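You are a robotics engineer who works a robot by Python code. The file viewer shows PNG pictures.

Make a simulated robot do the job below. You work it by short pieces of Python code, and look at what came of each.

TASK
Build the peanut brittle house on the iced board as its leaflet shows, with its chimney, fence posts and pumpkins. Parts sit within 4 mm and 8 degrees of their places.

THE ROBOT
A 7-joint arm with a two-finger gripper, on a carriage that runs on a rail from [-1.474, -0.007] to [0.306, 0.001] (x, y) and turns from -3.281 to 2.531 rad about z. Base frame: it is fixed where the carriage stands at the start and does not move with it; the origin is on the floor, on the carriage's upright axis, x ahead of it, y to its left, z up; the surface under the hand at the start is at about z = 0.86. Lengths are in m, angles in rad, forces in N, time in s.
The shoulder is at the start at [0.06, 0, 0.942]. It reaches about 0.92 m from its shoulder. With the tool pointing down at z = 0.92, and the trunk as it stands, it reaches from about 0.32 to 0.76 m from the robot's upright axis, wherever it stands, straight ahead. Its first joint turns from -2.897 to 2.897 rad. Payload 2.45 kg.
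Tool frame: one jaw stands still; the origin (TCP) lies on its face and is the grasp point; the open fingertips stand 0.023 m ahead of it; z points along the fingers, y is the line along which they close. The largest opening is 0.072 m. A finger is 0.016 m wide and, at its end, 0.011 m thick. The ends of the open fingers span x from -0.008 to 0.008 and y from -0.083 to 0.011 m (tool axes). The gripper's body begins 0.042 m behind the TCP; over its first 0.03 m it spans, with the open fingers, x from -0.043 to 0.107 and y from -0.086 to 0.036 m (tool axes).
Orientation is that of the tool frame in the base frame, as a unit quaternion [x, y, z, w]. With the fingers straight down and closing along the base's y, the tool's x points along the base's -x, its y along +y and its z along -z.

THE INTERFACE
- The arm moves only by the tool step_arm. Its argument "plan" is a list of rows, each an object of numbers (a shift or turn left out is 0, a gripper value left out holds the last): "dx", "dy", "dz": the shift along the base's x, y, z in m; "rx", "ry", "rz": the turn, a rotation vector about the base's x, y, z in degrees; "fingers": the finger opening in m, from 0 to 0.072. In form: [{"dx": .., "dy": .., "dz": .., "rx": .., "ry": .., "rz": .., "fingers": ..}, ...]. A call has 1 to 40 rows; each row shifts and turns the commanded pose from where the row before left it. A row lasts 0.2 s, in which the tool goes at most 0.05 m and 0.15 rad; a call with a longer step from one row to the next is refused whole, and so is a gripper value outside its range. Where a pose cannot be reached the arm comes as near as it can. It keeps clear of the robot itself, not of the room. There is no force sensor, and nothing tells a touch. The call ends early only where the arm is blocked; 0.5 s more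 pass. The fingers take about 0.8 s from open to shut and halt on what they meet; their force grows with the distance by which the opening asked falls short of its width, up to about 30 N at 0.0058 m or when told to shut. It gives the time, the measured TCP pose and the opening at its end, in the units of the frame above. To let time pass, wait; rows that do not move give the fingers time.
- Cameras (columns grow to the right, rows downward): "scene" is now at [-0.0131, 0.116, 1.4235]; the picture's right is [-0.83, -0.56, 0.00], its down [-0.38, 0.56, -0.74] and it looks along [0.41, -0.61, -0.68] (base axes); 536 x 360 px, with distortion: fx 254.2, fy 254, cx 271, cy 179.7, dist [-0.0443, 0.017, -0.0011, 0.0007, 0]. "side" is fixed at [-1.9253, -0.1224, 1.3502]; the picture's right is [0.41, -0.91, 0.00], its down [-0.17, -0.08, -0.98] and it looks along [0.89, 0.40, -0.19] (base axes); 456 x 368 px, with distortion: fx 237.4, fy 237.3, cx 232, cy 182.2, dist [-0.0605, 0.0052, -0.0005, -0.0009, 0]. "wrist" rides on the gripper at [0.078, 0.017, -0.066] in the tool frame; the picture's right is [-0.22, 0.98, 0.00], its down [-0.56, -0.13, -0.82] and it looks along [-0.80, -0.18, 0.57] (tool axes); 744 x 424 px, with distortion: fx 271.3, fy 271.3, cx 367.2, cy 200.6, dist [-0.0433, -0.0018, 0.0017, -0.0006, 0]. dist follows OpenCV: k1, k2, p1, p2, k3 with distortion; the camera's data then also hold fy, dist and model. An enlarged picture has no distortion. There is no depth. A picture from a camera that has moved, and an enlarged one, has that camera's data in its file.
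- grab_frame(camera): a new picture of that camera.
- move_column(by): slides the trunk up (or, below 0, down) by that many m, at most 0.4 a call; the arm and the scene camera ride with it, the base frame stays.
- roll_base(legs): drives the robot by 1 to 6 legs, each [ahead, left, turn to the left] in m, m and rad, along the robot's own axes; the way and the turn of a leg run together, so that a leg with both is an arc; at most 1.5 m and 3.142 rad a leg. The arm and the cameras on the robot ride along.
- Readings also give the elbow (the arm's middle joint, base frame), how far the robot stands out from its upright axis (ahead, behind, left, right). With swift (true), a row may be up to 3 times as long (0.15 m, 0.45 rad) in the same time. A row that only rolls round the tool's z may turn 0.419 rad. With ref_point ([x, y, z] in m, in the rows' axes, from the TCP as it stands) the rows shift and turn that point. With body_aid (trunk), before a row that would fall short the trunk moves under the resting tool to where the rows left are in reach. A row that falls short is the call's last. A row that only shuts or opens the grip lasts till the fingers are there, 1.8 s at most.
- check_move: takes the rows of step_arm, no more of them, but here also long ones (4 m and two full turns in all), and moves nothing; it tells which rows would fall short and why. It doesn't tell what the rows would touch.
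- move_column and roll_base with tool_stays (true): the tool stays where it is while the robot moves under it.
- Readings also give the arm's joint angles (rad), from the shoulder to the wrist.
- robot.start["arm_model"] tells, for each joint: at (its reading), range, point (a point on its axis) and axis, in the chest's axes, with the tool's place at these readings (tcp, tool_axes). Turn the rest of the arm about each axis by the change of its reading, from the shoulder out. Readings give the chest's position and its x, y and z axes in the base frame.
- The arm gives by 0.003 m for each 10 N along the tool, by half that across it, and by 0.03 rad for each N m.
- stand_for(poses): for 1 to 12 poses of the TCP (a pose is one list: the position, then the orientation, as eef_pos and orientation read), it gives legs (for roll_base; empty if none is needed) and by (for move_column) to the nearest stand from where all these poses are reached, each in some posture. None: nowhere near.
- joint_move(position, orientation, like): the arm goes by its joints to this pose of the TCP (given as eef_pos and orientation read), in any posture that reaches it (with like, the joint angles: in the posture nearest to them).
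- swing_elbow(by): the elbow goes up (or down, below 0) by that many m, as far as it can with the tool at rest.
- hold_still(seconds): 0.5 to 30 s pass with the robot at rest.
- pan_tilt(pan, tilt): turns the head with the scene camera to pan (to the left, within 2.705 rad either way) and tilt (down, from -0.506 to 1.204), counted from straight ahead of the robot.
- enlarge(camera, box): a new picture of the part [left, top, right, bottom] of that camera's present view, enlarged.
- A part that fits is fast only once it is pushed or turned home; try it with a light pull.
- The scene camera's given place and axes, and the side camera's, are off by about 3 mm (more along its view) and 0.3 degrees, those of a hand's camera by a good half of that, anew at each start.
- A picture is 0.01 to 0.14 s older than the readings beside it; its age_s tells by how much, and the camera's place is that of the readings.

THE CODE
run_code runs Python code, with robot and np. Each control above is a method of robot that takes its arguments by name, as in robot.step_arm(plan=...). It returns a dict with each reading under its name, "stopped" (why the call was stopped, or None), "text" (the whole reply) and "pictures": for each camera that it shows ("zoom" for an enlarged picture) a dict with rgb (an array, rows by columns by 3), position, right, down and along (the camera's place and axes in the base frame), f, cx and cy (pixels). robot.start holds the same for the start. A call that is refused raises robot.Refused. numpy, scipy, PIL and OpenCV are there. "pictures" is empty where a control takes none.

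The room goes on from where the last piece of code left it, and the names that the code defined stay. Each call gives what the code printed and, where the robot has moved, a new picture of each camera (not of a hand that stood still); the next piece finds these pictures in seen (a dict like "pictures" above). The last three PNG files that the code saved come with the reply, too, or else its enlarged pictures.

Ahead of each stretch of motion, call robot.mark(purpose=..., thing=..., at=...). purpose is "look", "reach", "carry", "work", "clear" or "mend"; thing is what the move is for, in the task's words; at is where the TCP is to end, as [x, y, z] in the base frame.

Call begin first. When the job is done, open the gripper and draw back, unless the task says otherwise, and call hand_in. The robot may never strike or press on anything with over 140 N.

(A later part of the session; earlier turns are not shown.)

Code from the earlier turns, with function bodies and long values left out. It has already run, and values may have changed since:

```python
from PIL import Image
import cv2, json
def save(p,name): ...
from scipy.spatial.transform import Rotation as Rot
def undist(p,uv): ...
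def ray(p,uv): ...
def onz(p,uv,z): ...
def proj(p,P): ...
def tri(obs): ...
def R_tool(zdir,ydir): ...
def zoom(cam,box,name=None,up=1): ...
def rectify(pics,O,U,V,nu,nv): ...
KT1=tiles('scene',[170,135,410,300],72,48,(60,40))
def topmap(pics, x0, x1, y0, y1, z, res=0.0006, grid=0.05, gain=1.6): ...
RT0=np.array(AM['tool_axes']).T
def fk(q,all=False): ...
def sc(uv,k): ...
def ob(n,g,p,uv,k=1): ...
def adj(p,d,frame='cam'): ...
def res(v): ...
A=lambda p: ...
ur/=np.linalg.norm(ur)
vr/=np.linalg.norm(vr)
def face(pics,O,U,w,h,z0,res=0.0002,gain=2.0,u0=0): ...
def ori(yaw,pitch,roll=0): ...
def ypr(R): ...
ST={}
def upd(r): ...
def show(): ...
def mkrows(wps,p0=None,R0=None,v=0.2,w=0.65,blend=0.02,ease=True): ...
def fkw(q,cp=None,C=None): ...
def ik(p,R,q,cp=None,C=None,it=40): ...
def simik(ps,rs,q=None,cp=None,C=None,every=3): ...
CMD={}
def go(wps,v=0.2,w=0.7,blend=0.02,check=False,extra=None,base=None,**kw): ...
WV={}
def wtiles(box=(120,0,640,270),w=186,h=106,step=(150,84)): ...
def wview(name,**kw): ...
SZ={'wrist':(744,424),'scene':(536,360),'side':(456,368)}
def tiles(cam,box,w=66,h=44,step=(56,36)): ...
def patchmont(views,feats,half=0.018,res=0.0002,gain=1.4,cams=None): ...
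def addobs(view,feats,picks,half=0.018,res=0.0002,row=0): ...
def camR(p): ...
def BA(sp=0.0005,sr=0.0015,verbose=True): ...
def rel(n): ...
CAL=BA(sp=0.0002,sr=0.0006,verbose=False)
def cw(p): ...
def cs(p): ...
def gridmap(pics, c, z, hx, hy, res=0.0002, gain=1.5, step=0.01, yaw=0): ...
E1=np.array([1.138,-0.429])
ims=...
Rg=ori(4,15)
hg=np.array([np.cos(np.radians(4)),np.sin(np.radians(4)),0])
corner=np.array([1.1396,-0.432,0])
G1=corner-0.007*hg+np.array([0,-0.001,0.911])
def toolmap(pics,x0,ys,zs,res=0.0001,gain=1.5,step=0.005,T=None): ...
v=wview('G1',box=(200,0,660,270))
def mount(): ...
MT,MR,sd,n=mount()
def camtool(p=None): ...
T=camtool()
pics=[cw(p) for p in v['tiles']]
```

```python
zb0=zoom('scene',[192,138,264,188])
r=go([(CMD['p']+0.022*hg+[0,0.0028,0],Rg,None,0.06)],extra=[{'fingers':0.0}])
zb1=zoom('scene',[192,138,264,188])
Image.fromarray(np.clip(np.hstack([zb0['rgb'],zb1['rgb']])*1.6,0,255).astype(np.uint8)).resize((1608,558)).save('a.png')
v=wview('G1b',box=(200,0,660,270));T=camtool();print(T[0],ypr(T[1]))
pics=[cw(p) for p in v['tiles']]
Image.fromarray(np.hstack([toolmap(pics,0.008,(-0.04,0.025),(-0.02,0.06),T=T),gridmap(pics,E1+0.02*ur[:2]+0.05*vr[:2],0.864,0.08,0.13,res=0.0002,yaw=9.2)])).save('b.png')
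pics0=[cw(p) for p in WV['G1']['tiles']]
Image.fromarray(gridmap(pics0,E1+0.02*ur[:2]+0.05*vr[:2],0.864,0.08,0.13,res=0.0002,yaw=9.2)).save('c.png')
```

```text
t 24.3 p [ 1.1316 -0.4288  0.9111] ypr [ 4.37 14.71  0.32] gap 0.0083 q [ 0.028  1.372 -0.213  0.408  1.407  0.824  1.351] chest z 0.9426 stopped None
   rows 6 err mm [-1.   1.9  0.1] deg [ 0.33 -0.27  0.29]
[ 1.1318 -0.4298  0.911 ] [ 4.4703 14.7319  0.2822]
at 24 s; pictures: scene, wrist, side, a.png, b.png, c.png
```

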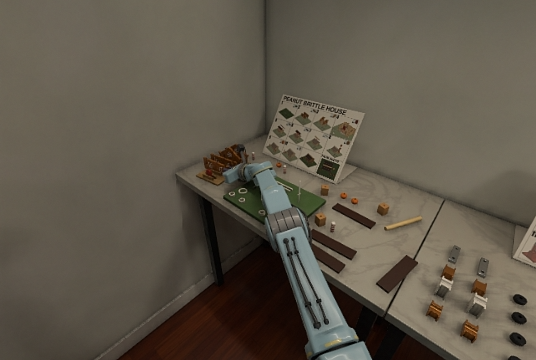

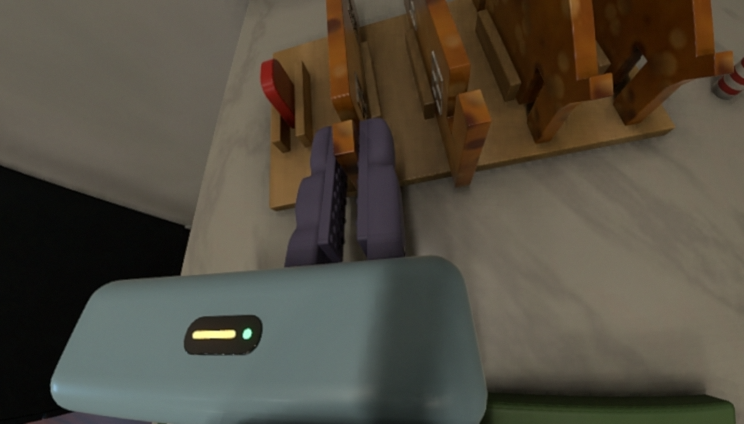

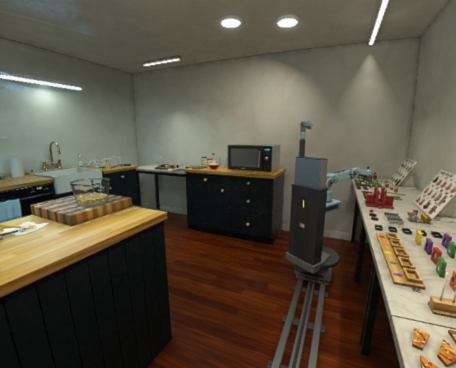

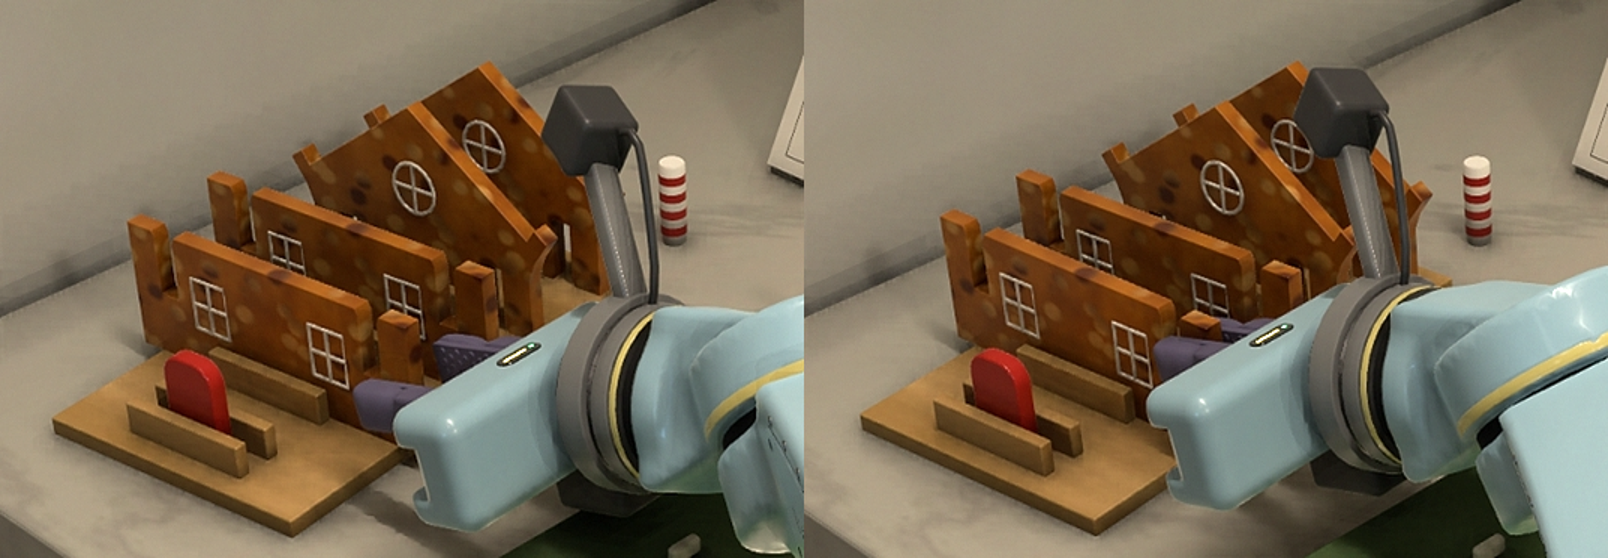

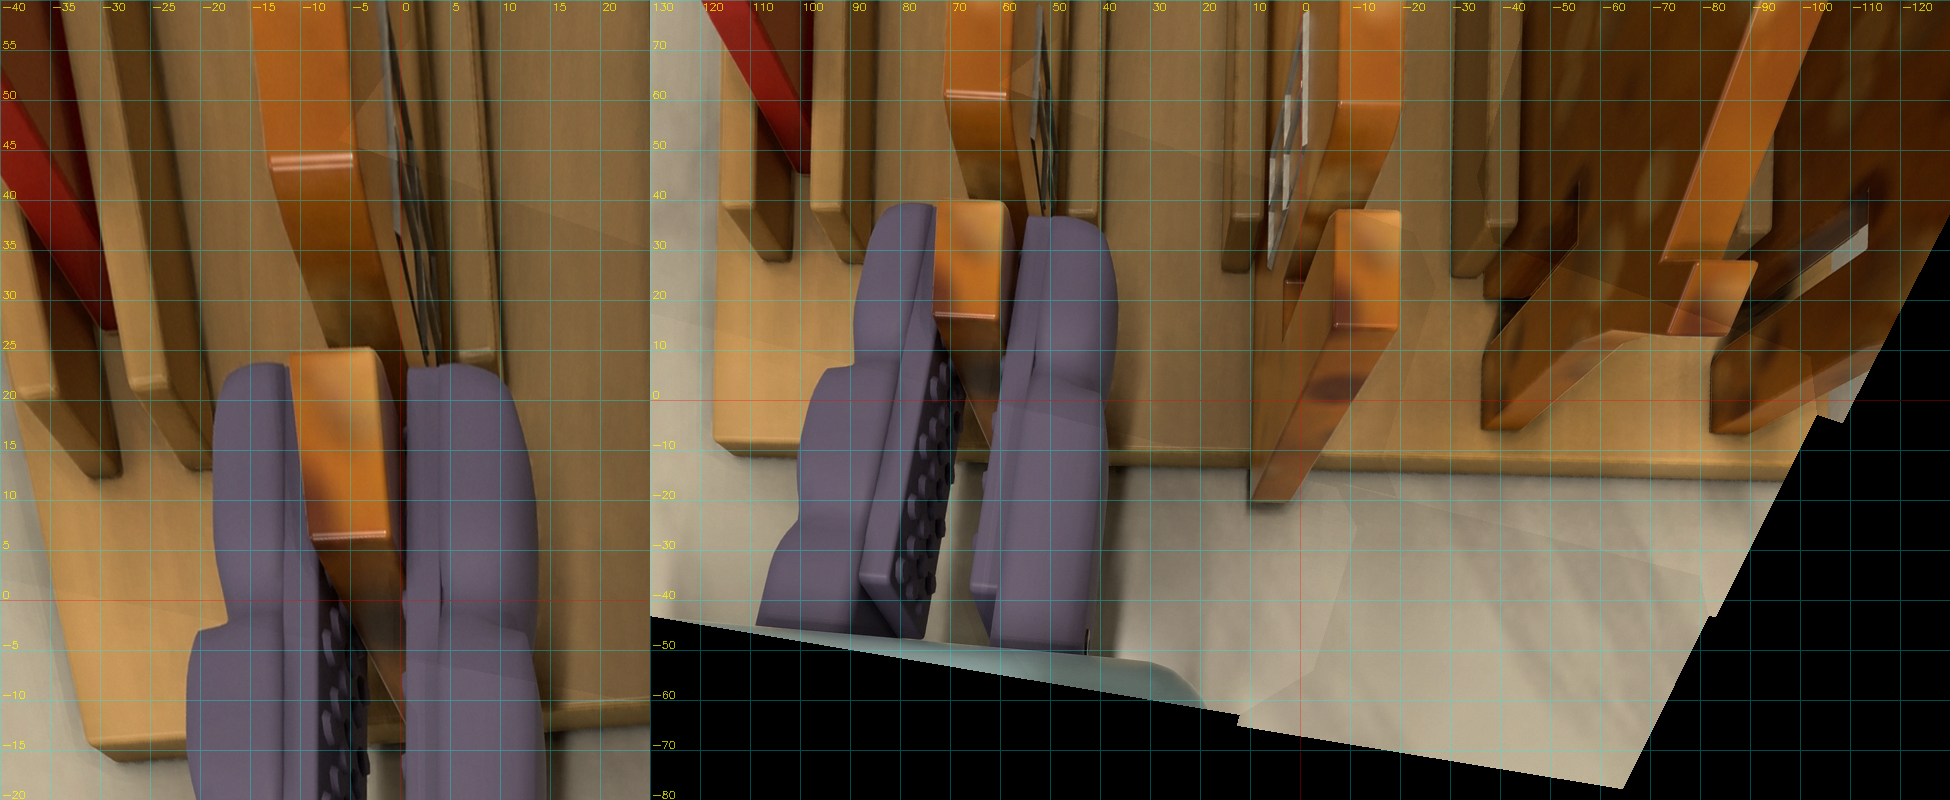

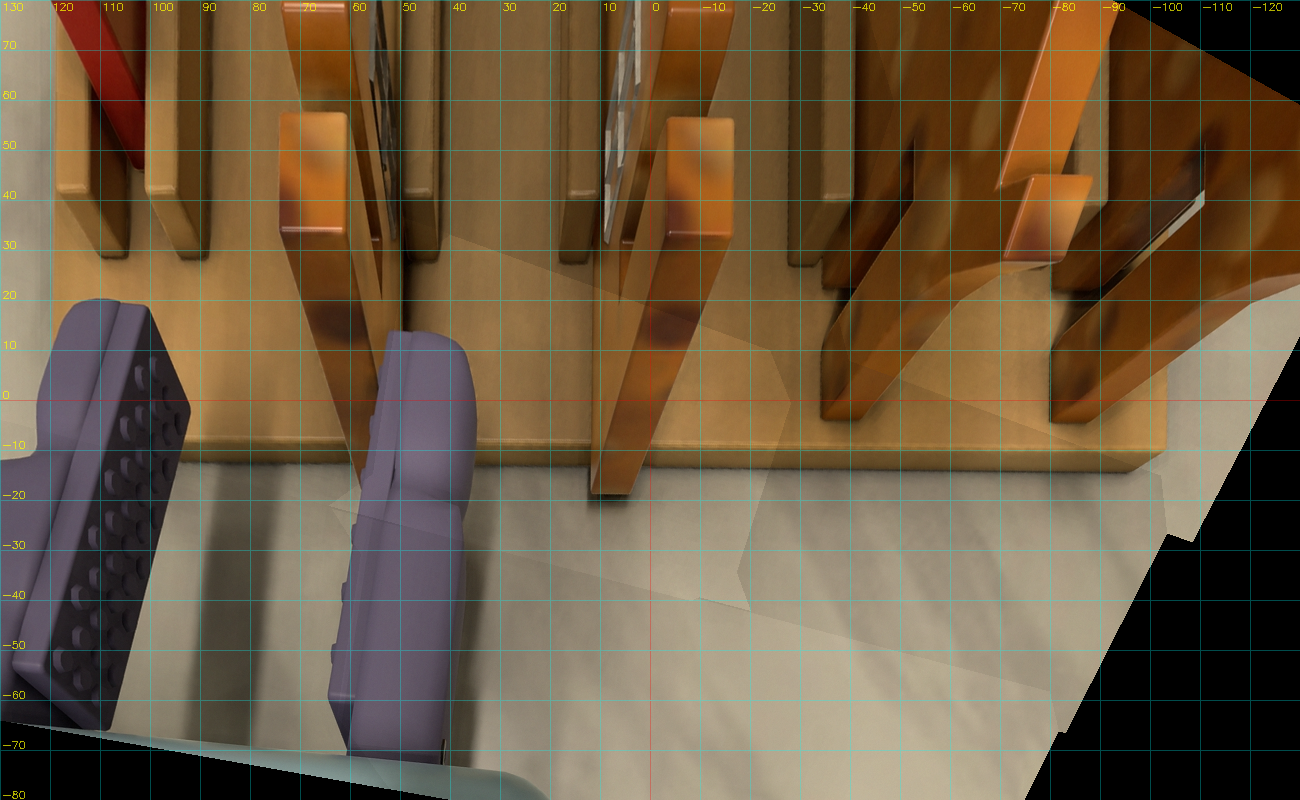

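```python
TZ=0.857;BZ=0.874
def boxpts(c,size,yaw=0,step=0.005,R=None):
    g=[np.linspace(-s/2,s/2,max(2,int(np.ceil(s/step))+1)) for s in size]
    P=np.array(np.meshgrid(*g,indexing='ij')).reshape(3,-1).T
    P=P[(np.abs(np.abs(P)-np.array(size)/2)<1e-9).any(1)]
    R=Rot.from_euler('z',yaw,degrees=True) if R is None else R
    return R.apply(P)+c
def cylpts(x,y,z0,z1,r):
    a=np.linspace(0,2*np.pi,12,endpoint=False);zz=np.linspace(z0,z1,max(2,int((z1-z0)/0.005)+1))
    return np.array([[x+r*np.cos(t),y+r*np.sin(t),z] for t in a for z in zz]+[[x,y,z1]])
def gablepts():
    P=[]
    for u in np.arange(-0.06,0.0601,0.004):
        top=0.087-abs(u)*0.7
        for z in list(np.arange(0,top,0.005))+[top]:
            if 0.035<abs(u)<0.045 and z<0.028: continue
            P.append((u,z))
    for s in (1,-1): P+=[(s*0.069,0.047),(s*0.064,0.051),(s*0.064,0.040)]
    return np.array([[u,t,z] for u,z in P for t in (-0.004,0.004)])
def wallpts():
    P=boxpts([0,0,0.0275],(0.15,0.008,0.055),step=0.004);return P[~((np.abs(np.abs(P[:,0])-0.055)<0.005)&(P[:,2]>0.028))]
GP=gablepts();WP=wallpts()
def put(P,c,yaw): return Rot.from_euler('z',yaw,degrees=True).apply(P)+c
ENV={}
def rackuv(u,v,z=0):
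    a=np.radians(RK[2]);return np.array([RK[0]+u*np.cos(a)+v*np.sin(a),RK[1]+u*np.sin(a)-v*np.cos(a),z])
INRACK={'wall2':0.11,'gable1':0.155,'gable2':0.2,'door':0.02}
def setrack(x,y,yaw):
    global RK;RK=(x,y,yaw)
    ENV['rack']=np.vstack([boxpts(rackuv(.065,.11,0.8605),(0.13,0.22,0.007),yaw,0.007)]+[boxpts(rackuv(.065,v+s,0.870),(0.06,0.005,0.012),yaw) for v in (.02,.065,.11,.155,.2) for s in (-.0073,.0073)])
    for n,v in INRACK.items():
        P={'w':WP,'g':GP,'d':boxpts([0,0,0.018],(0.026,0.007,0.036))}[n[0]];ENV[n]=put(P,rackuv(.065,v,0.864),yaw)
setrack(1.138,-0.3625,7.9)
ENV['board']=boxpts([0.899,-0.440,0.8655],(0.296,0.237,0.017),0,0.007)
ENV['icing']=np.vstack([boxpts([0.921,y,0.8775],(0.085,0.0045,0.007)) for y in (-0.429,-0.443,-0.509,-0.523)]+[boxpts([x,y,0.8775],(0.005,0.014,0.007)) for x in (0.843,1.0) for y in (-0.436,-0.516)]+[boxpts([0.921,-0.418,0.8775],(0.038,0.012,0.007))])
ENV['rings']=np.vstack([cylpts(x,-0.345,BZ,0.8835,0.0113) for x in (0.817,0.872,0.972,1.027)]+[cylpts(x,y,BZ,0.878,0.017) for x,y in ((1.018,-0.391),(0.837,-0.389),(0.782,-0.391))])
ENV['stick']=cylpts(0.816,-0.475,BZ,0.970,0.0025)
def setpost(n,x,y,z=TZ): ENV[n]=cylpts(x,y,z,z+0.038,0.0057);POS[n]=np.array([x,y,z])
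def setpump(n,x,y,z=TZ): ENV[n]=np.vstack([cylpts(x,y,z+.004,z+0.016,0.012),cylpts(x,y,z+.018,z+.025,0.002)]);POS[n]=np.array([x,y,z])
POS={}
setpost('pA',1.194,-0.620);setpost('pB',1.0776,-0.6015);setpost('pC',1.001,-0.622);setpost('pD',0.658,-0.447)
setpump('kP',1.056,-0.646);setpump('k1',0.723,-0.634);setpump('k2',0.676,-0.631)
for n,(x,y,a) in dict(c1=(0.7085,-0.453,22),c2=(0.789,-0.609,-33),c3=(0.58,-0.645,20)).items(): ENV[n]=boxpts([x,y,TZ+0.017],(0.025,0.025,0.034),a)
ENV['slabs']=np.vstack([boxpts([x,y,0.860],(0.15,0.035,0.006),a,0.008) for x,y,a in ((0.643,-0.562,-3),(0.632,-0.337,-1),(0.633,-0.395,3),(0.445,-0.43,80))])
ENV['leaflet']=np.array([[x,-0.689-s*0.5,TZ+0.002+s*0.866] for x in np.arange(0.785,1.21,0.008) for s in np.arange(0,0.3,0.008)])
HB={'body':((-0.022,0.022),(-0.086,0.036),(-0.072,-0.042)),'motor':((-0.043,0),(-0.045,0.036),(-0.085,-0.042)),'cam':((0.03,0.107),(-0.005,0.036),(-0.10,-0.05))}
def sdbox(P,b):
    b=np.array(b);d=np.abs(P-b.mean(1))-(b[:,1]-b[:,0])/2;return np.linalg.norm(np.maximum(d,0),axis=1)+np.minimum(d.max(1),0)
def sdcap(P,a,b,r):
    t=np.clip((P-a)@(b-a)/max(1e-9,(b-a)@(b-a)),0,1);return np.linalg.norm(P-a-t[:,None]*(b-a),axis=1)-r
def clear(ps,rs,gap=None,held=None,skip=(),lim=0.012,qs=None,sub=2,cp=None):
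    """held: (Rot,pos) of a box in the tool frame and its size"""
    gap=ST['g'] if gap is None else gap
    qs=simik(ps,rs,every=0,cp=cp) if qs is None else qs
    names=[n for n in ENV if n not in skip];E=np.vstack([ENV[n] for n in names]);lab=np.concatenate([[i]*len(ENV[n]) for i,n in enumerate(names)])
    out={}
    def rec(link,d,i):
        k=np.where(d<lim)[0]
        for l in set(lab[k]):
            m=d[k][lab[k]==l].min();key=(link,names[l])
            if key not in out or m<out[key][0]: out[key]=(m,i)
    boxes=dict(HB);boxes['ffix']=((-.008,.008),(0,.013),(-.042,.023));boxes['fmov']=((-.008,.008),(-gap-.014,-gap),(-.042,.023))
    worst=0
    for i in range(len(ps)):
        for s in range(sub if i<len(ps)-1 else 1):
            f=s/sub;j=min(i+1,len(ps)-1);p=ps[i]*(1-f)+ps[j]*f;R=rs[i]*Rot.from_rotvec(f*(rs[i].inv()*rs[j]).as_rotvec());M=R.as_matrix()
            L=(E-p)@M
            for n,b in boxes.items():
                rec(n,sdbox(L,b),i);c=np.array(np.meshgrid(*b)).reshape(3,-1).T@M.T+p;m=c[c[:,1]<-0.30][:,2].min()-TZ if (c[:,1]<-0.30).any() else 1
                if m<lim and m<out.get((n,'table'),(1,))[0]: out[(n,'table')]=(m,i)
            if held is not None:
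                Rh,ph,sz=held;b=[(-x/2,x/2) for x in sz];rec('held',sdbox((L-ph)@Rh.as_matrix(),b),i)
                c=(Rh.apply(np.array(np.meshgrid(*b)).reshape(3,-1).T)+ph)@M.T+p;m=c[:,2].min()-TZ
                if m<lim and m<out.get(('held','table'),(1,))[0]: out[('held','table')]=(m,i)
            rec('flange',sdcap(L,np.array([0,0,-.11]),np.array([0,0,-.15]),0.04),i)
            if s==0:
                pp,_,pts,_=fkw(qs[i],cp);worst=max(worst,np.linalg.norm(pp-p))
                rec('wrist',sdcap(E,pts[5],pts[5],0.06),i);rec('forearm',sdcap(E,pts[4],pts[5],0.048),i);rec('elbow',sdcap(E,pts[3],pts[4],0.065),i)
    print('   clearances mm:',{f'{a}/{b}':(round(m*1000,1),i) for (a,b),(m,i) in sorted(out.items(),key=lambda kv:kv[1][0])},'| ik err',round(worst*1000,1),'min q4',round(min(q[3] for q in qs),2),'q6',round(min(q[5] for q in qs),2),'q end',qs[-1].round(2))
    return out
def plan(wps,start=None,q=None,v=0.2,w=0.7,blend=0.02,cp=None,**kw):
    p0,R0=(CMD['p'],CMD['R']) if start is None else start
    rows,ps,rs=mkrows(wps,p0,R0,v=v,w=w,blend=blend);qs=simik(ps,rs,q=q,cp=cp,every=0)
    print(len(rows),'rows');clear(ps,rs,qs=qs,cp=cp,**kw);return (ps[-1],rs[-1]),qs[-1]
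def about(p,R,pt,rv):
    d=Rot.from_rotvec(np.radians(rv));return pt+d.apply(p-pt),d*R
gp=CMD['p']+CMD['R'].apply([0,-0.004,0.015])
p1,R1=about(CMD['p'],CMD['R'],gp,[0,0,3.0]);u1=np.array([np.cos(np.radians(7.5)),np.sin(np.radians(7.5)),0])
p1=p1-0.008*u1+[0,0.001,0]
wps=[(p1,R1,None,0.03),(p1+[0,0,0.022]-0.004*u1,R1,None,0.05),(p1+[0,0,0.06]-0.06*u1,R1,None,0.12)]
plan(wps,blend=0.012)
```

```text
9 rows
   clearances mm: {} | ik err 0.0 min q4 0.39 q6 0.82 q end [ 0.08  1.07 -0.15  0.89  1.45  0.97  1.03]
at 24 s; pictures: none, as the robot has not moved
```

```python
robot.mark(purpose='carry',thing='first long wall, out of the rack',at=[float(x) for x in wps[-1][0]])
r=go(wps,blend=0.012)
v=wview('H1',box=(200,0,744,270));T=camtool();print(T[0],ypr(T[1]))
pics=[cw(p) for p in v['tiles']]
def sideview(pics,T,y0,zs,xs,res=0.0002,gain=1.6,step=0.01,tilt=0):
    """plane y=y0 of the tool frame, image right = +z (turned up by tilt), up = +x"""
    p,R=T;M=(R*Rot.from_euler('y',tilt,degrees=True)).as_matrix()
    nu=int(round((zs[1]-zs[0])/res));nv=int(round((xs[1]-xs[0])/res))
    img=rectify(pics,p+M@[xs[1],y0,zs[0]],M[:,2]*res,-M[:,0]*res,nu,nv);img=np.clip(img*gain,0,255).astype(np.uint8);ov=img.copy()
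    for k in range(int(np.ceil(zs[0]/step)),int(zs[1]/step)+1):
        u=int(round((k*step-zs[0])/res));cv2.line(ov,(u,0),(u,nv),(0,255,255) if k else (255,0,0),1);cv2.putText(img,str(int(round(k*step*1000))),(u+2,10),0,0.35,(255,255,0),1)
    for k in range(int(np.ceil(xs[0]/step)),int(xs[1]/step)+1):
        vv=int(round((xs[1]-k*step)/res));cv2.line(ov,(0,vv),(nu,vv),(0,255,255) if k else (255,0,0),1);cv2.putText(img,str(int(round(k*step*1000))),(2,vv-2),0,0.35,(255,255,0),1)
    return cv2.addWeighted(ov,.3,img,.7,0)
def stiles(P,m=12,w=45,h=30):
    uv=proj(cs(robot.grab_frame(camera='scene')['pictures']['scene']),P)
    return [cs(p) for p in tiles('scene',[uv[:,0].min()-m,uv[:,1].min()-m,uv[:,0].max()+m,uv[:,1].max()+m],w,h,(w-9,h-7))]
sp=stiles([T[0],T[0]+[0.17,0.02,0.01],T[0]+[0.17,0.02,-0.05],T[0]+[0,0,-0.05]])
Image.fromarray(sideview(sp,T,-0.0075,(-0.03,0.18),(-0.07,0.03),tilt=15)).save('a.png')
Image.fromarray(sideview(pics,T,0.0005,(-0.03,0.18),(-0.07,0.03),tilt=15)).save('b.png')
Image.fromarray(gridmap(pics,T[0][:2]+0.06*u1[:2],T[0][2]+0.009,0.07,0.03,res=0.00015,yaw=ypr(T[1])[0])).save('c.png')
```

```text
t 26.5 p [ 1.0645 -0.4395  0.9702] ypr [ 7.15 15.21  0.22] gap 0.0079 q [ 0.073  1.068 -0.178  0.897  1.463  0.983  1.031] chest z 0.9406 stopped None
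   rows 9 err mm [-1.  -0.2 -0.8] deg [0.18 0.24 0.09]
[ 1.0645 -0.4389  0.9701] [ 7.0913 15.0536  0.1632]
at 27 s; pictures: scene, wrist, side, a.png, b.png, c.png
```

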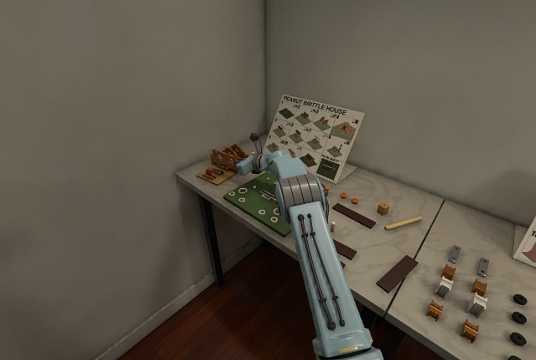

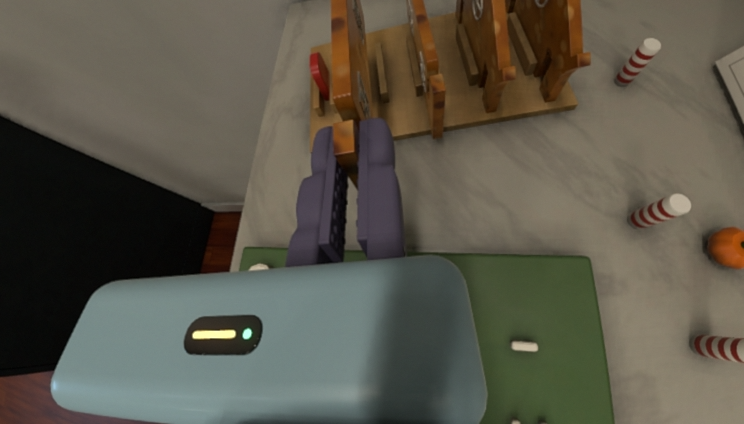

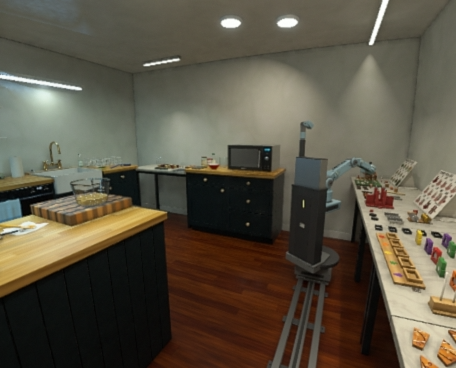

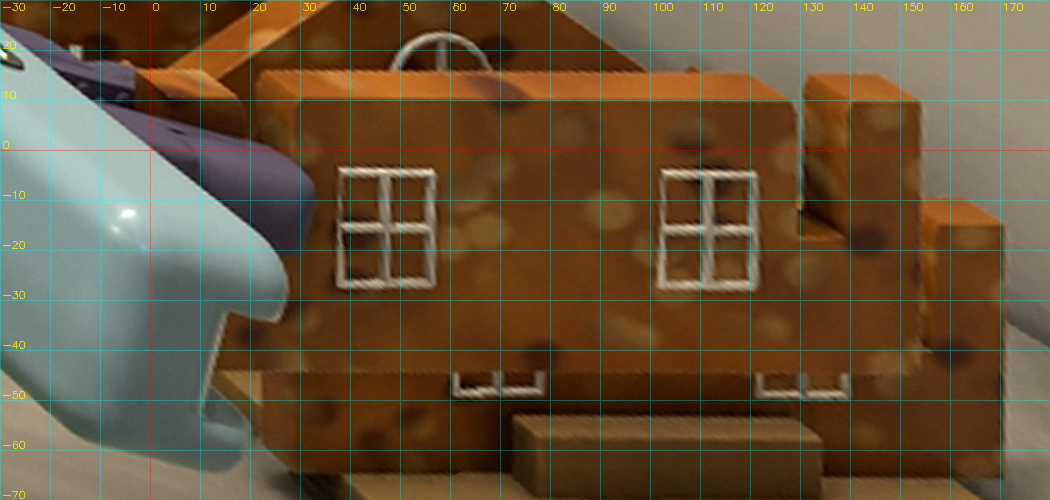

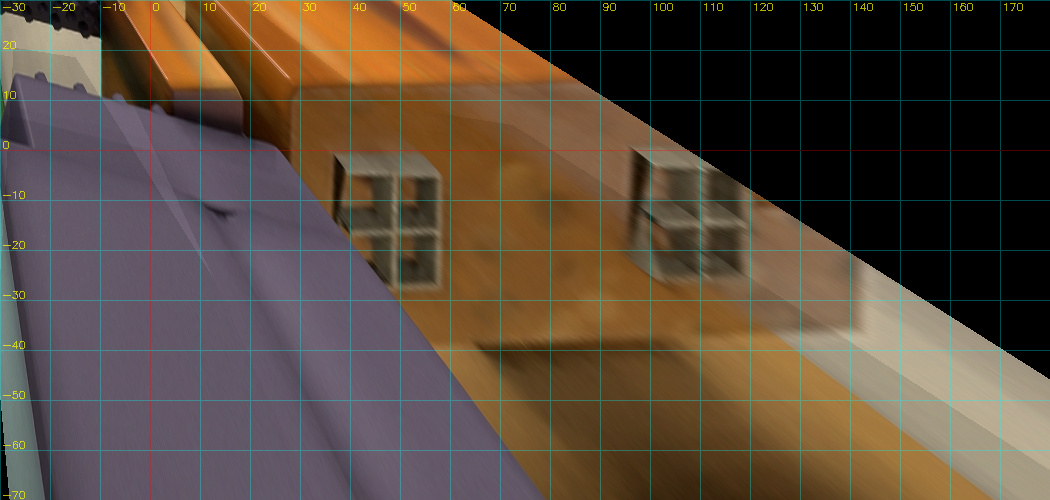

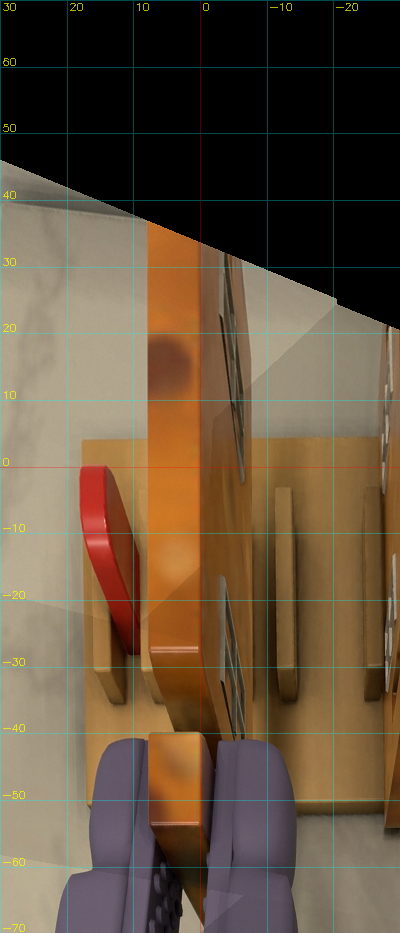

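```python
def lvl(gp): 
    M=Rot.from_euler('y',gp,degrees=True).as_matrix();return M[:,2],M[:,0]   # forward, up in tool axes
def heldbox(gp,fwd,up,size,y=None):
    f,u=lvl(gp);y=-size[1]/2 if y is None else y
    return (Rot.from_matrix(np.c_[f,np.cross(u,f),u]),f*fwd+u*up+np.array([0,y,0]),size)
GPITCH=15.0
HW=heldbox(GPITCH,0.0812,-0.018,(0.15,0.008,0.055))
TIP=lvl(GPITCH)[0]*0.1562+lvl(GPITCH)[1]*-0.0455+np.array([0,-0.004,0])
def blade(tip,psi,tilt):
    R=ori(psi,GPITCH+tilt);return np.array(tip)-R.apply(TIP),R
def e2(a): a=np.radians(a);return np.array([np.cos(a),np.sin(a),0])
def bladeat(P,rho,psi,tilt,side=1,ov=0.014,gap=0,h=0.002):
    n=e2(psi-90*side);return blade(np.array([P[0],P[1],TZ+h])-n*(rho+0.004+gap)+e2(psi)*ov,psi,tilt)
def stroke(P,rho,prof,side=1,ov=0.014,speed=0.05,ds=0.01):
    """prof: list of (path length, psi, tilt)"""
    prof=np.array(prof,float);P=np.array([P[0],P[1],0.0]);wps=[];S=np.linspace(0,prof[-1,0],int(np.ceil(prof[-1,0]/ds))+1)
    for i,s in enumerate(S):
        psi=np.interp(s,prof[:,0],prof[:,1]);tl=np.interp(s,prof[:,0],prof[:,2])
        if i: P=P+e2(np.interp((s+S[i-1])/2,prof[:,0],prof[:,1])-90*side)*(s-S[i-1])
        wps.append(bladeat(P,rho,psi,tl,side,ov)+(None,speed))
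    return wps,P,(psi,tl)
cp2=ST['cp']+[0,0,0.07]
profC=[(0,-58,15),(0.02,-60,15),(0.06,-70,14),(0.10,-82,13),(0.135,-93,13),(0.172,-104,13)]
wC,Pend,(psi,tl)=stroke(POS['pC'],0.0057,profC);print(Pend)
pre=bladeat(POS['pC'],0.0057,-58,15,gap=0.007)
start=(CMD['p']+[0,0,0.07],CMD['R'])
app=[(pre[0]+[0.02,0.02,0.075],ori(-45,25),None),(pre[0]+[0,0,0.035],pre[1],None),(pre[0]+[0,0,0.008],pre[1],None,0.1)]
s,q=plan(app,start=start,cp=cp2,held=HW)
s,q=plan([pre+(None,0.05)]+wC,start=s,q=q,cp=cp2,held=HW,blend=0.008,skip=('pC',),lim=0.02)
```

```text
[ 0.8374 -0.6549  0.    ]
13 rows
   clearances mm: {'held/pC': (np.float64(7.0), 13), 'held/table': (np.float64(10.0), 13)} | ik err 0.0 min q4 0.89 q6 0.07 q end [-0.32  1.04 -0.72  1.37  2.86  0.09  0.93]
16 rows
   clearances mm: {'held/table': (np.float64(2.0), 5), 'held/board': (np.float64(6.3), 2), 'held/icing': (np.float64(9.5), 2), 'held/leaflet': (np.float64(13.8), 13)} | ik err 0.0 min q4 1.14 q6 -0.84 q end [-0.33  1.18 -0.8   1.14  2.86 -0.84  1.92]
at 27 s; pictures: none, as the robot has not moved
```

```python
def jpath(q0,q1,cp=None,n=12):
    qs=[q0+(q1-q0)*f for f in np.linspace(0,1,n+1)];F=[fkw(q,cp) for q in qs]
    return [f[0] for f in F],[Rot.from_matrix(f[1]) for f in F],qs
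def ikpref(p,R,q,cp=None,pref=None,C=None):
    """IK that also pulls the upper-arm roll to pref"""
    q=np.array(q,float)
    for k in range(25):
        q,e=ik(p,R,q,cp,C)
        if pref is None: break
        pp,RR,pts,axs=fkw(q,cp,C);J=np.r_[np.cross(axs,pp-pts).T,axs.T];n=np.linalg.svd(J)[2][-1]
        d=(pref-q[2])*n[2]/max(n[2]**2,0.02)
        if abs(pref-q[2])<0.01: break
        q=q+n*np.clip(d,-0.15,0.15)
    return ik(p,R,q,cp,C)
hov=(pre[0]+[0,0,0.05],pre[1])
for pref in (-0.3,0,0.3):
    qh,e=ikpref(*hov,[0.0,0.9,0,1.3,1.5,-0.4,1.0],cp2,pref);print(pref,qh,e)
    ps,rs,qs=jpath(ST['q'],qh,cp2);clear(ps,rs,qs=qs,held=HW,cp=cp2,lim=0.03)
    s,q=plan([(pre[0]+[0,0,0.008],pre[1],None,0.1),pre+(None,0.05)]+wC,start=hov,q=qh,cp=cp2,held=HW,blend=0.008,skip=('pC',),lim=0.02)
```

```text
-0.3 [-0.1051  0.8766 -0.3     1.3545  1.4986 -0.2393  2.1642] 1.908424880525736e-06
   clearances mm: {'held/gable1': (np.float64(-2.0), 5), 'held/pB': (np.float64(2.8), 10), 'held/wall2': (np.float64(12.3), 4), 'held/pC': (np.float64(18.2), 12), 'held/gable2': (np.float64(20.5), 6)} | ik err 0 min q4 0.9 q6 -0.24 q end [-0.11  0.88 -0.3   1.35  1.5  -0.24  2.16]
18 rows
   clearances mm: {'held/table': (np.float64(2.0), 7), 'held/board': (np.float64(6.3), 4), 'held/icing': (np.float64(9.3), 4), 'held/leaflet': (np.float64(13.7), 15)} | ik err 0.0 min q4 1.14 q6 -1.08 q end [-0.11  1.06 -0.27  1.14  2.35 -1.08  2.27]
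0 [ 0.0624  0.8573  0.      1.3545  1.4692 -0.4208  2.1151] 1.7194242115006075e-06
   clearances mm: {'held/pB': (np.float64(2.3), 9), 'held/gable1': (np.float64(5.2), 5), 'held/gable2': (np.float64(17.2), 6), 'held/pC': (np.float64(18.2), 12), 'held/wall2': (np.float64(22.8), 4)} | ik err 0 min q4 0.9 q6 -0.42 q end [ 0.06  0.86  0.    1.35  1.47 -0.42  2.12]
18 rows
   clearances mm: {'held/table': (np.float64(2.0), 7), 'held/board': (np.float64(6.3), 4), 'held/icing': (np.float64(9.3), 4), 'held/leaflet': (np.float64(13.7), 15)} | ik err 0.0 min q4 1.14 q6 -1.19 q end [-0.02  1.05 -0.08  1.14  2.22 -1.19  2.35]
0.3 [ 0.2279  0.8762  0.2963  1.3545  1.4327 -0.598   2.0708] 3.6366785983739866e-06
   clearances mm: {'held/pB': (np.float64(-1.6), 9), 'held/gable1': (np.float64(5.7), 4), 'held/gable2': (np.float64(13.0), 5), 'held/pC': (np.float64(18.2), 12), 'held/wall2': (np.float64(26.0), 3)} | ik err 0 min q4 0.9 q6 -0.6 q end [ 0.23  0.88  0.3   1.35  1.43 -0.6   2.07]
18 rows
   clearances mm: {'held/table': (np.float64(2.0), 7), 'held/board': (np.float64(6.3), 4), 'held/icing': (np.float64(9.3), 4), 'held/leaflet': (np.float64(13.7), 15)} | ik err 0.0 min q4 1.14 q6 -1.34 q end [ 0.09  1.05  0.15  1.14  2.09 -1.34  2.43]
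at 27 s; pictures: none, as the robot has not moved
```

```python
def col(by,stay=False):
    r=upd(robot.move_column(by=by,tool_stays=stay) if stay else robot.move_column(by=by))
    if not stay: CMD['p']=CMD['p']+[0,0,by]
    show();return r
def jm(p,R,like):
    r=upd(robot.joint_move(position=[float(x) for x in p],orientation=[float(x) for x in R.as_quat()],like=[float(x) for x in like]));CMD.update(p=np.array(p),R=R);show()
    print('   err mm',((ST['p']-p)*1000).round(1),'deg',np.degrees((ST['R']*R.inv()).as_rotvec()).round(2));return r
hov=(pre[0]+[0,0,0.095],pre[1])
qh,e=ikpref(*hov,[0.0,0.9,0,1.3,1.5,-0.4,2.0],cp2,-0.05);print(qh)
ps,rs,qs=jpath(ST['q'],qh,cp2);o=clear(ps,rs,qs=qs,held=HW,cp=cp2,lim=0.04)
assert all(m>0.015 for m,i in o.values())
robot.mark(purpose='work',thing='fence post beyond reach, pushed nearer with the held wall',at=[float(x) for x in wC[-1][0]])
col(0.07); jm(*hov,qh)
r=go([(pre[0]+[0,0,0.02],pre[1],None,0.15),(pre[0]+[0,0,0.004],pre[1],None,0.06)],blend=0.012)
def wzoom(P,m=45,name=None,up=1):
    f=cw(robot.grab_frame(camera='wrist')['pictures']['wrist']);uv=proj(f,P).mean(0)
    w_,h_=int(m*2*744/424),2*m;x0=int(np.clip(uv[0]-w_/2,0,744-w_));y0=int(np.clip(uv[1]-h_/2,0,424-h_))
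    return cw(zoom('wrist',[x0,y0,x0+w_,y0+h_],name,up))
def szoom(P,m=18,name=None,up=2,cam='scene'):
    f=robot.grab_frame(camera=cam)['pictures'][cam];f=cs(f) if cam=='scene' else f;uv=proj(f,P).mean(0);Wd,H=SZ[cam]
    w_,h_=int(m*2*Wd/H),2*m;x0=int(np.clip(uv[0]-w_/2,0,Wd-w_));y0=int(np.clip(uv[1]-h_/2,0,H-h_))
    p=zoom(cam,[x0,y0,x0+w_,y0+h_],name,up);return cs(p) if cam=='scene' else p
p=wzoom([POS['pC']],45,'a.png');szoom([POS['pC']+[0,0.03,0.02]],25,'b.png');szoom([POS['pC']+[0,0.03,0.02]],12,'c.png',cam='side')
```

```text
[ 0.0349  0.8016 -0.0494  1.3184  1.7348 -0.3834  1.8401]
   clearances mm: {'held/gable1': (np.float64(31.0), 4)} | ik err 0 min q4 0.9 q6 -0.38 q end [ 0.03  0.8  -0.05  1.32  1.73 -0.38  1.84]
t 28.0 p [ 1.0649 -0.4394  1.0393] ypr [ 7.07 15.21  0.29] gap 0.0079 q [ 0.075  1.07  -0.171  0.895  1.461  0.977  1.031] chest z 1.0119 stopped None
Traceback (most recent call last):
  File "code33", line 14, in <module>
    col(0.07); jm(*hov,qh)
               ~~^^^^^^^^^
  File "code33", line 7, in jm
    r=upd(robot.joint_move(position=[float(x) for x in p],orientation=[float(x) for x in R.as_quat()],like=[float(x) for x in like]));CMD.update(p=np.array(p),R=R);show()
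          ~~~~~~~~~~~~~~~~^^^^^^^^^^^^^^^^^^^^^^^^^^^^^^^^^^^^^^^^^^^^^^^^^^^^^^^^^^^^^^^^^^^^^^^^^^^^^^^^^^^^^^^^^^^^^^^^^^^^^^^^^^
Refused: it found no way there; nothing moved
at 28 s; pictures: scene, wrist, side
```

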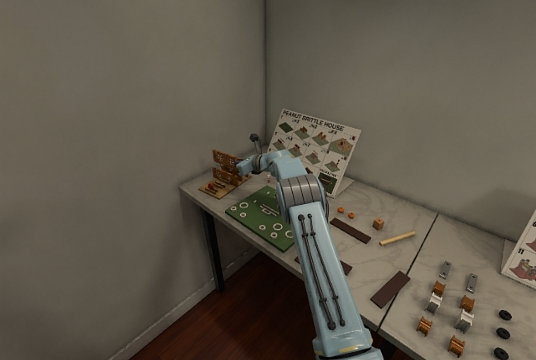

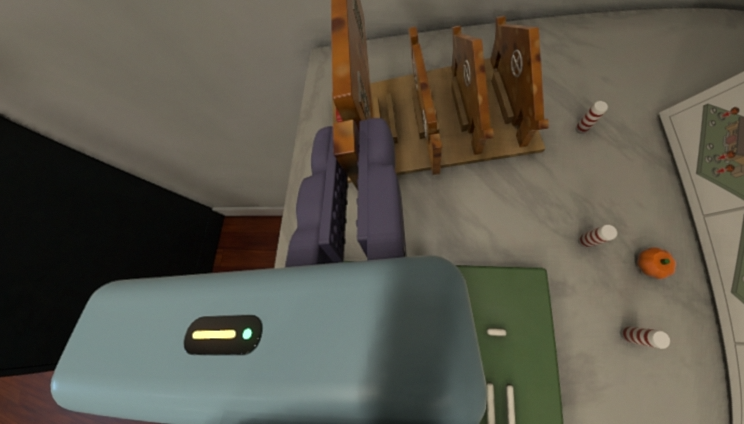

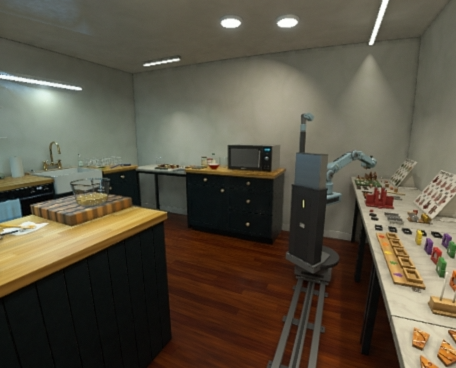

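```python
v=wview('H2',box=(280,0,744,400))
pics=[cw(p) for p in v['tiles']]
Image.fromarray(topmap(pics,0.96,1.30,-0.71,-0.33,0.895,res=0.0003,gain=1.3,grid=0.02)).save('a.png')
ps,rs,qs=jpath(ST['q'],qh,ST['cp'],n=8)
d0=CMD['p']-ps[0]
wps=[(p+d0*(1-(i+1)/8),R,None) for i,(p,R) in enumerate(zip(ps[1:],rs[1:]))]+[(pre[0]+[0,0,0.02],pre[1],None,0.15),(pre[0]+[0,0,0.004],pre[1],None,0.06)]
plan(wps,held=HW,blend=0.012,w=0.6)
go(wps,blend=0.012,w=0.6,check=True)
```

```text
16 rows
   clearances mm: {'held/table': (np.float64(6.0), 16), 'held/pC': (np.float64(7.0), 13), 'held/board': (np.float64(9.1), 16)} | ik err 0.0 min q4 0.9 q6 -0.28 q end [-0.11  0.94 -0.3   1.38  1.17 -0.28  2.55]
0 [ 1.0655 -0.4393  1.041 ] [ 0.07  1.07 -0.17  0.9   1.46  0.98  1.03] 0.0 elb [ 0.658 -0.25   1.174]
4 [ 1.0498 -0.4709  1.0341] [ 0.01  1.   -0.26  1.03  1.6   0.64  1.26] 0.0 elb [ 0.658 -0.226  1.201]
8 [ 1.0017 -0.501   1.0318] [-0.09  0.91 -0.36  1.19  1.66  0.19  1.67] 0.0 elb [ 0.657 -0.191  1.234]
12 [ 0.9457 -0.5098  1.0109] [-0.36  0.98 -0.82  1.34  1.36  0.12  2.43] 0.0 elb [ 0.697 -0.119  1.215]
16 [ 0.9455 -0.5092  0.9474] [-0.11  0.94 -0.3   1.38  1.17 -0.28  2.55] 0.0 elb [ 0.669 -0.186  1.22 ]
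16 every row is in reach
at 28 s; pictures: scene, wrist, side, a.png
```

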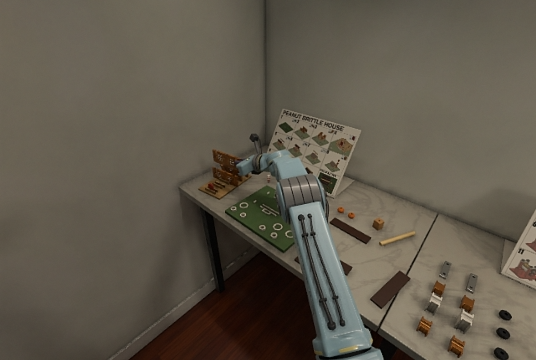

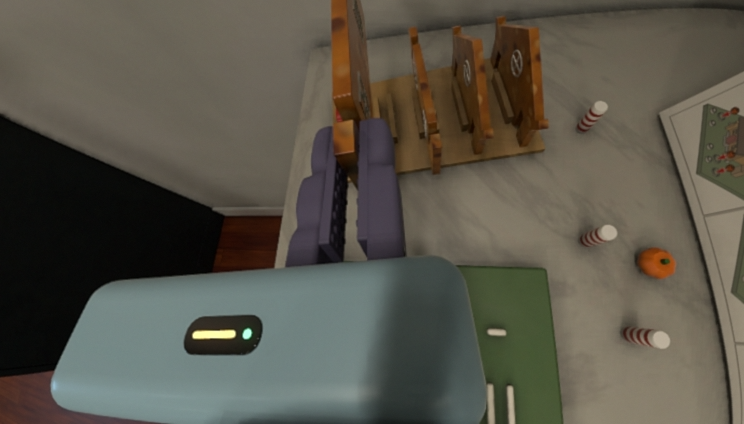

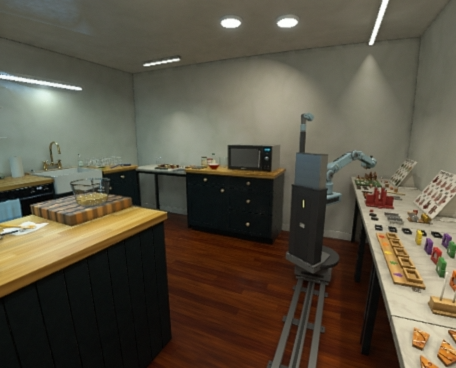

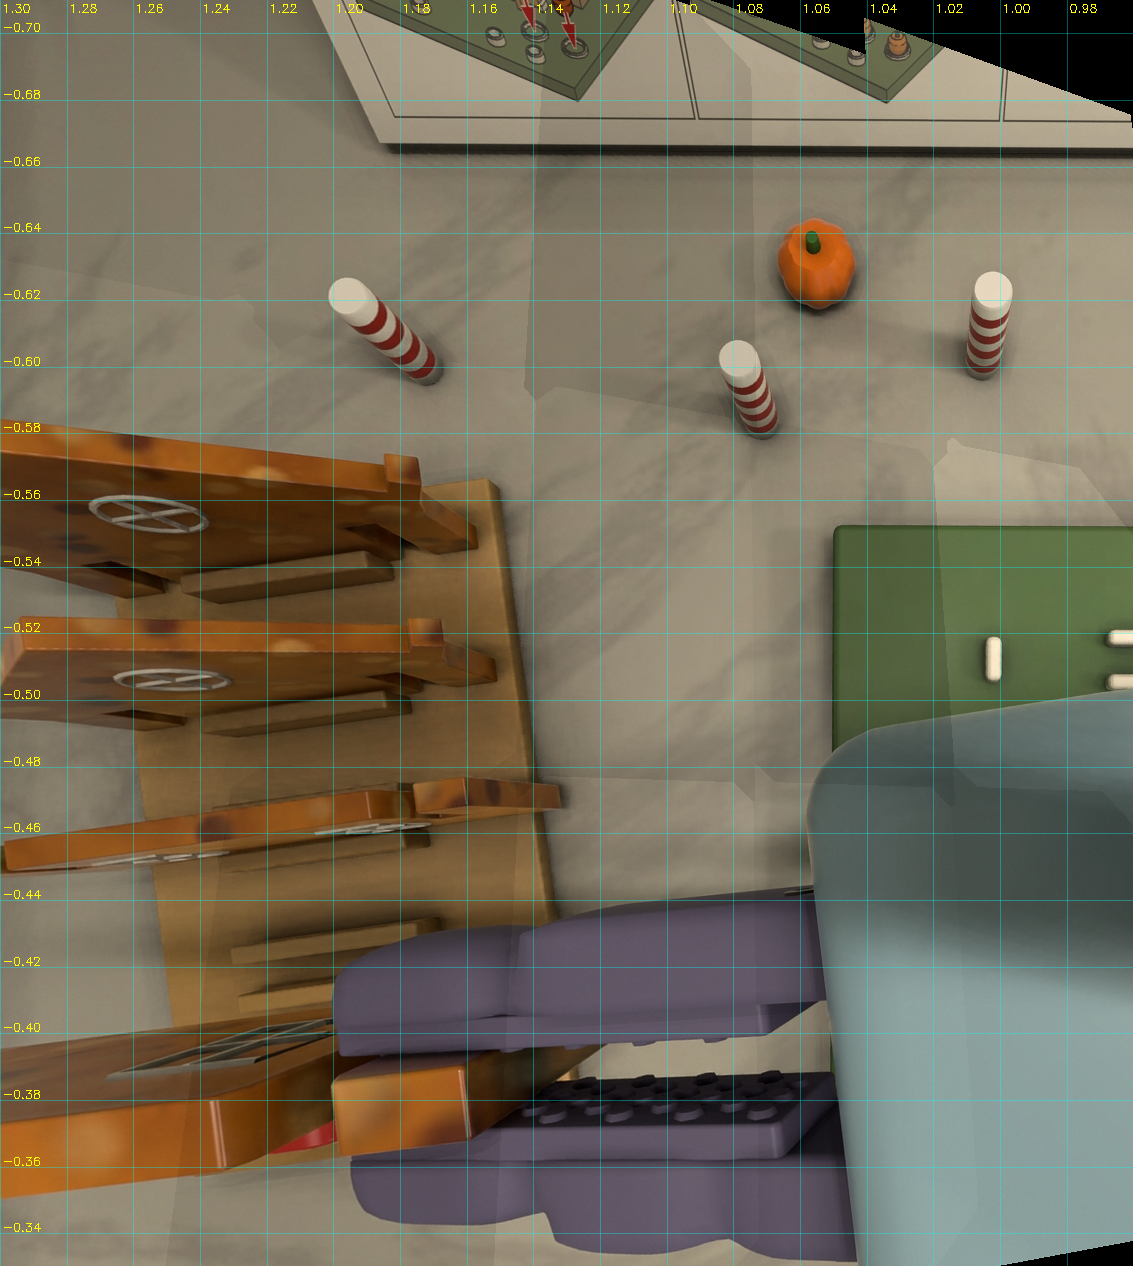

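```python
setpost('pA',1.195,-0.6205);setpost('pB',1.078,-0.602);setpost('pC',1.002,-0.6225)
r=go(wps[:8],blend=0.012,w=0.55)
```

```text
t 31.2 p [ 0.9458 -0.5106  1.0386] ypr [-57.94  29.94   0.1 ] gap 0.0079 q [-0.051  0.812 -0.204  1.318  1.822 -0.295  1.791] chest z 1.0116 stopped None
   rows 13 err mm [ 0.  -0.4 -1. ] deg [ 0.   -0.11  0.01]
at 31 s; pictures: scene, wrist, side
```

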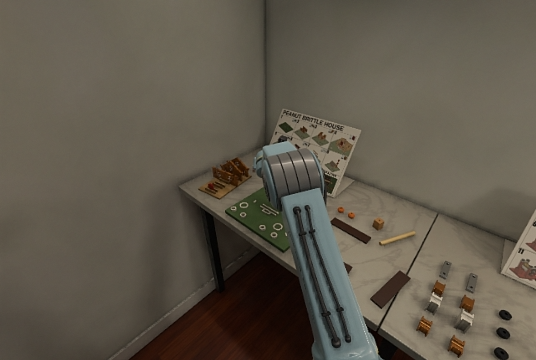

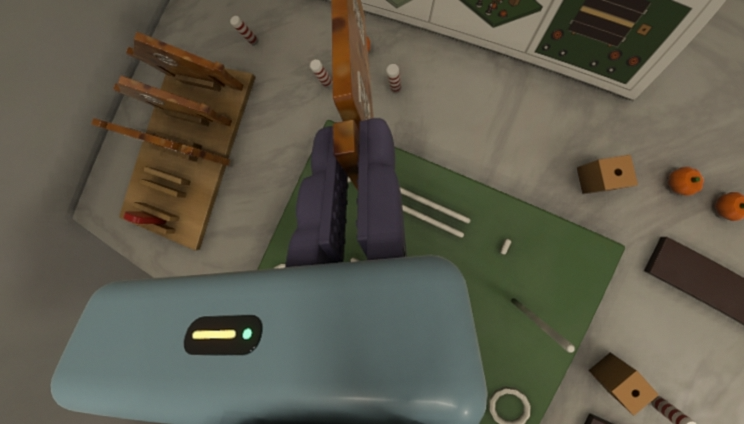

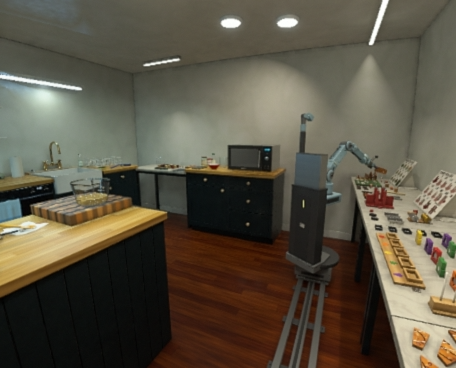

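```python
v=wview('H3',box=(100,0,744,424))
def wzoom(P,m=45,name=None,up=1):
    f=cw(robot.grab_frame(camera='wrist')['pictures']['wrist']);uv=proj(f,P).mean(0)
    w_,h_=int(m*2*744/424),2*m;x0=int(np.clip(uv[0]-w_/2,0,744-w_));y0=int(np.clip(uv[1]-h_/2,0,424-h_))
    return cw(zoom('wrist',[x0,y0,x0+w_,y0+h_],name,up))
def szoom(P,m=18,name=None,up=2,cam='scene'):
    f=robot.grab_frame(camera=cam)['pictures'][cam];f=cs(f) if cam=='scene' else f;uv=proj(f,P).mean(0);Wd,H=SZ[cam]
    w_,h_=int(m*2*Wd/H),2*m;x0=int(np.clip(uv[0]-w_/2,0,Wd-w_));y0=int(np.clip(uv[1]-h_/2,0,H-h_))
    p=zoom(cam,[x0,y0,x0+w_,y0+h_],name,up);return cs(p) if cam=='scene' else p
wC,Pend,(psi,tl)=stroke(POS['pC'],0.0057,profC);pre=bladeat(POS['pC'],0.0057,-58,15,gap=0.007)
r=go([(pre[0]+[0,0,0.02],pre[1],None,0.15),(pre[0]+[0,0,0.002],pre[1],None,0.06)],blend=0.012)
p=wzoom([POS['pC']],45,'a.png');szoom([POS['pC']+[0,0.05,0.03]],14,'c.png',cam='side')
T=camtool();print('tip',T[0]+T[1].apply(TIP),proj(p,T[0]+T[1].apply(TIP+[0,0.004,0])),proj(p,POS['pC']))
```

```text
t 32.7 p [ 0.9467 -0.5092  0.9452] ypr [-58.02  29.76   0.09] gap 0.0079 q [-0.07   0.944 -0.234  1.374  1.182 -0.321  2.515] chest z 1.0117 stopped None
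   rows 6 err mm [ 0.2  0.5 -0.2] deg [-0.17 -0.19 -0.06]
tip [ 1.0227 -0.6268  0.8609] [[291.4554  79.4696]] [[371.2394 159.5632]]
at 33 s; pictures: scene, wrist, side, a.png, c.png
```

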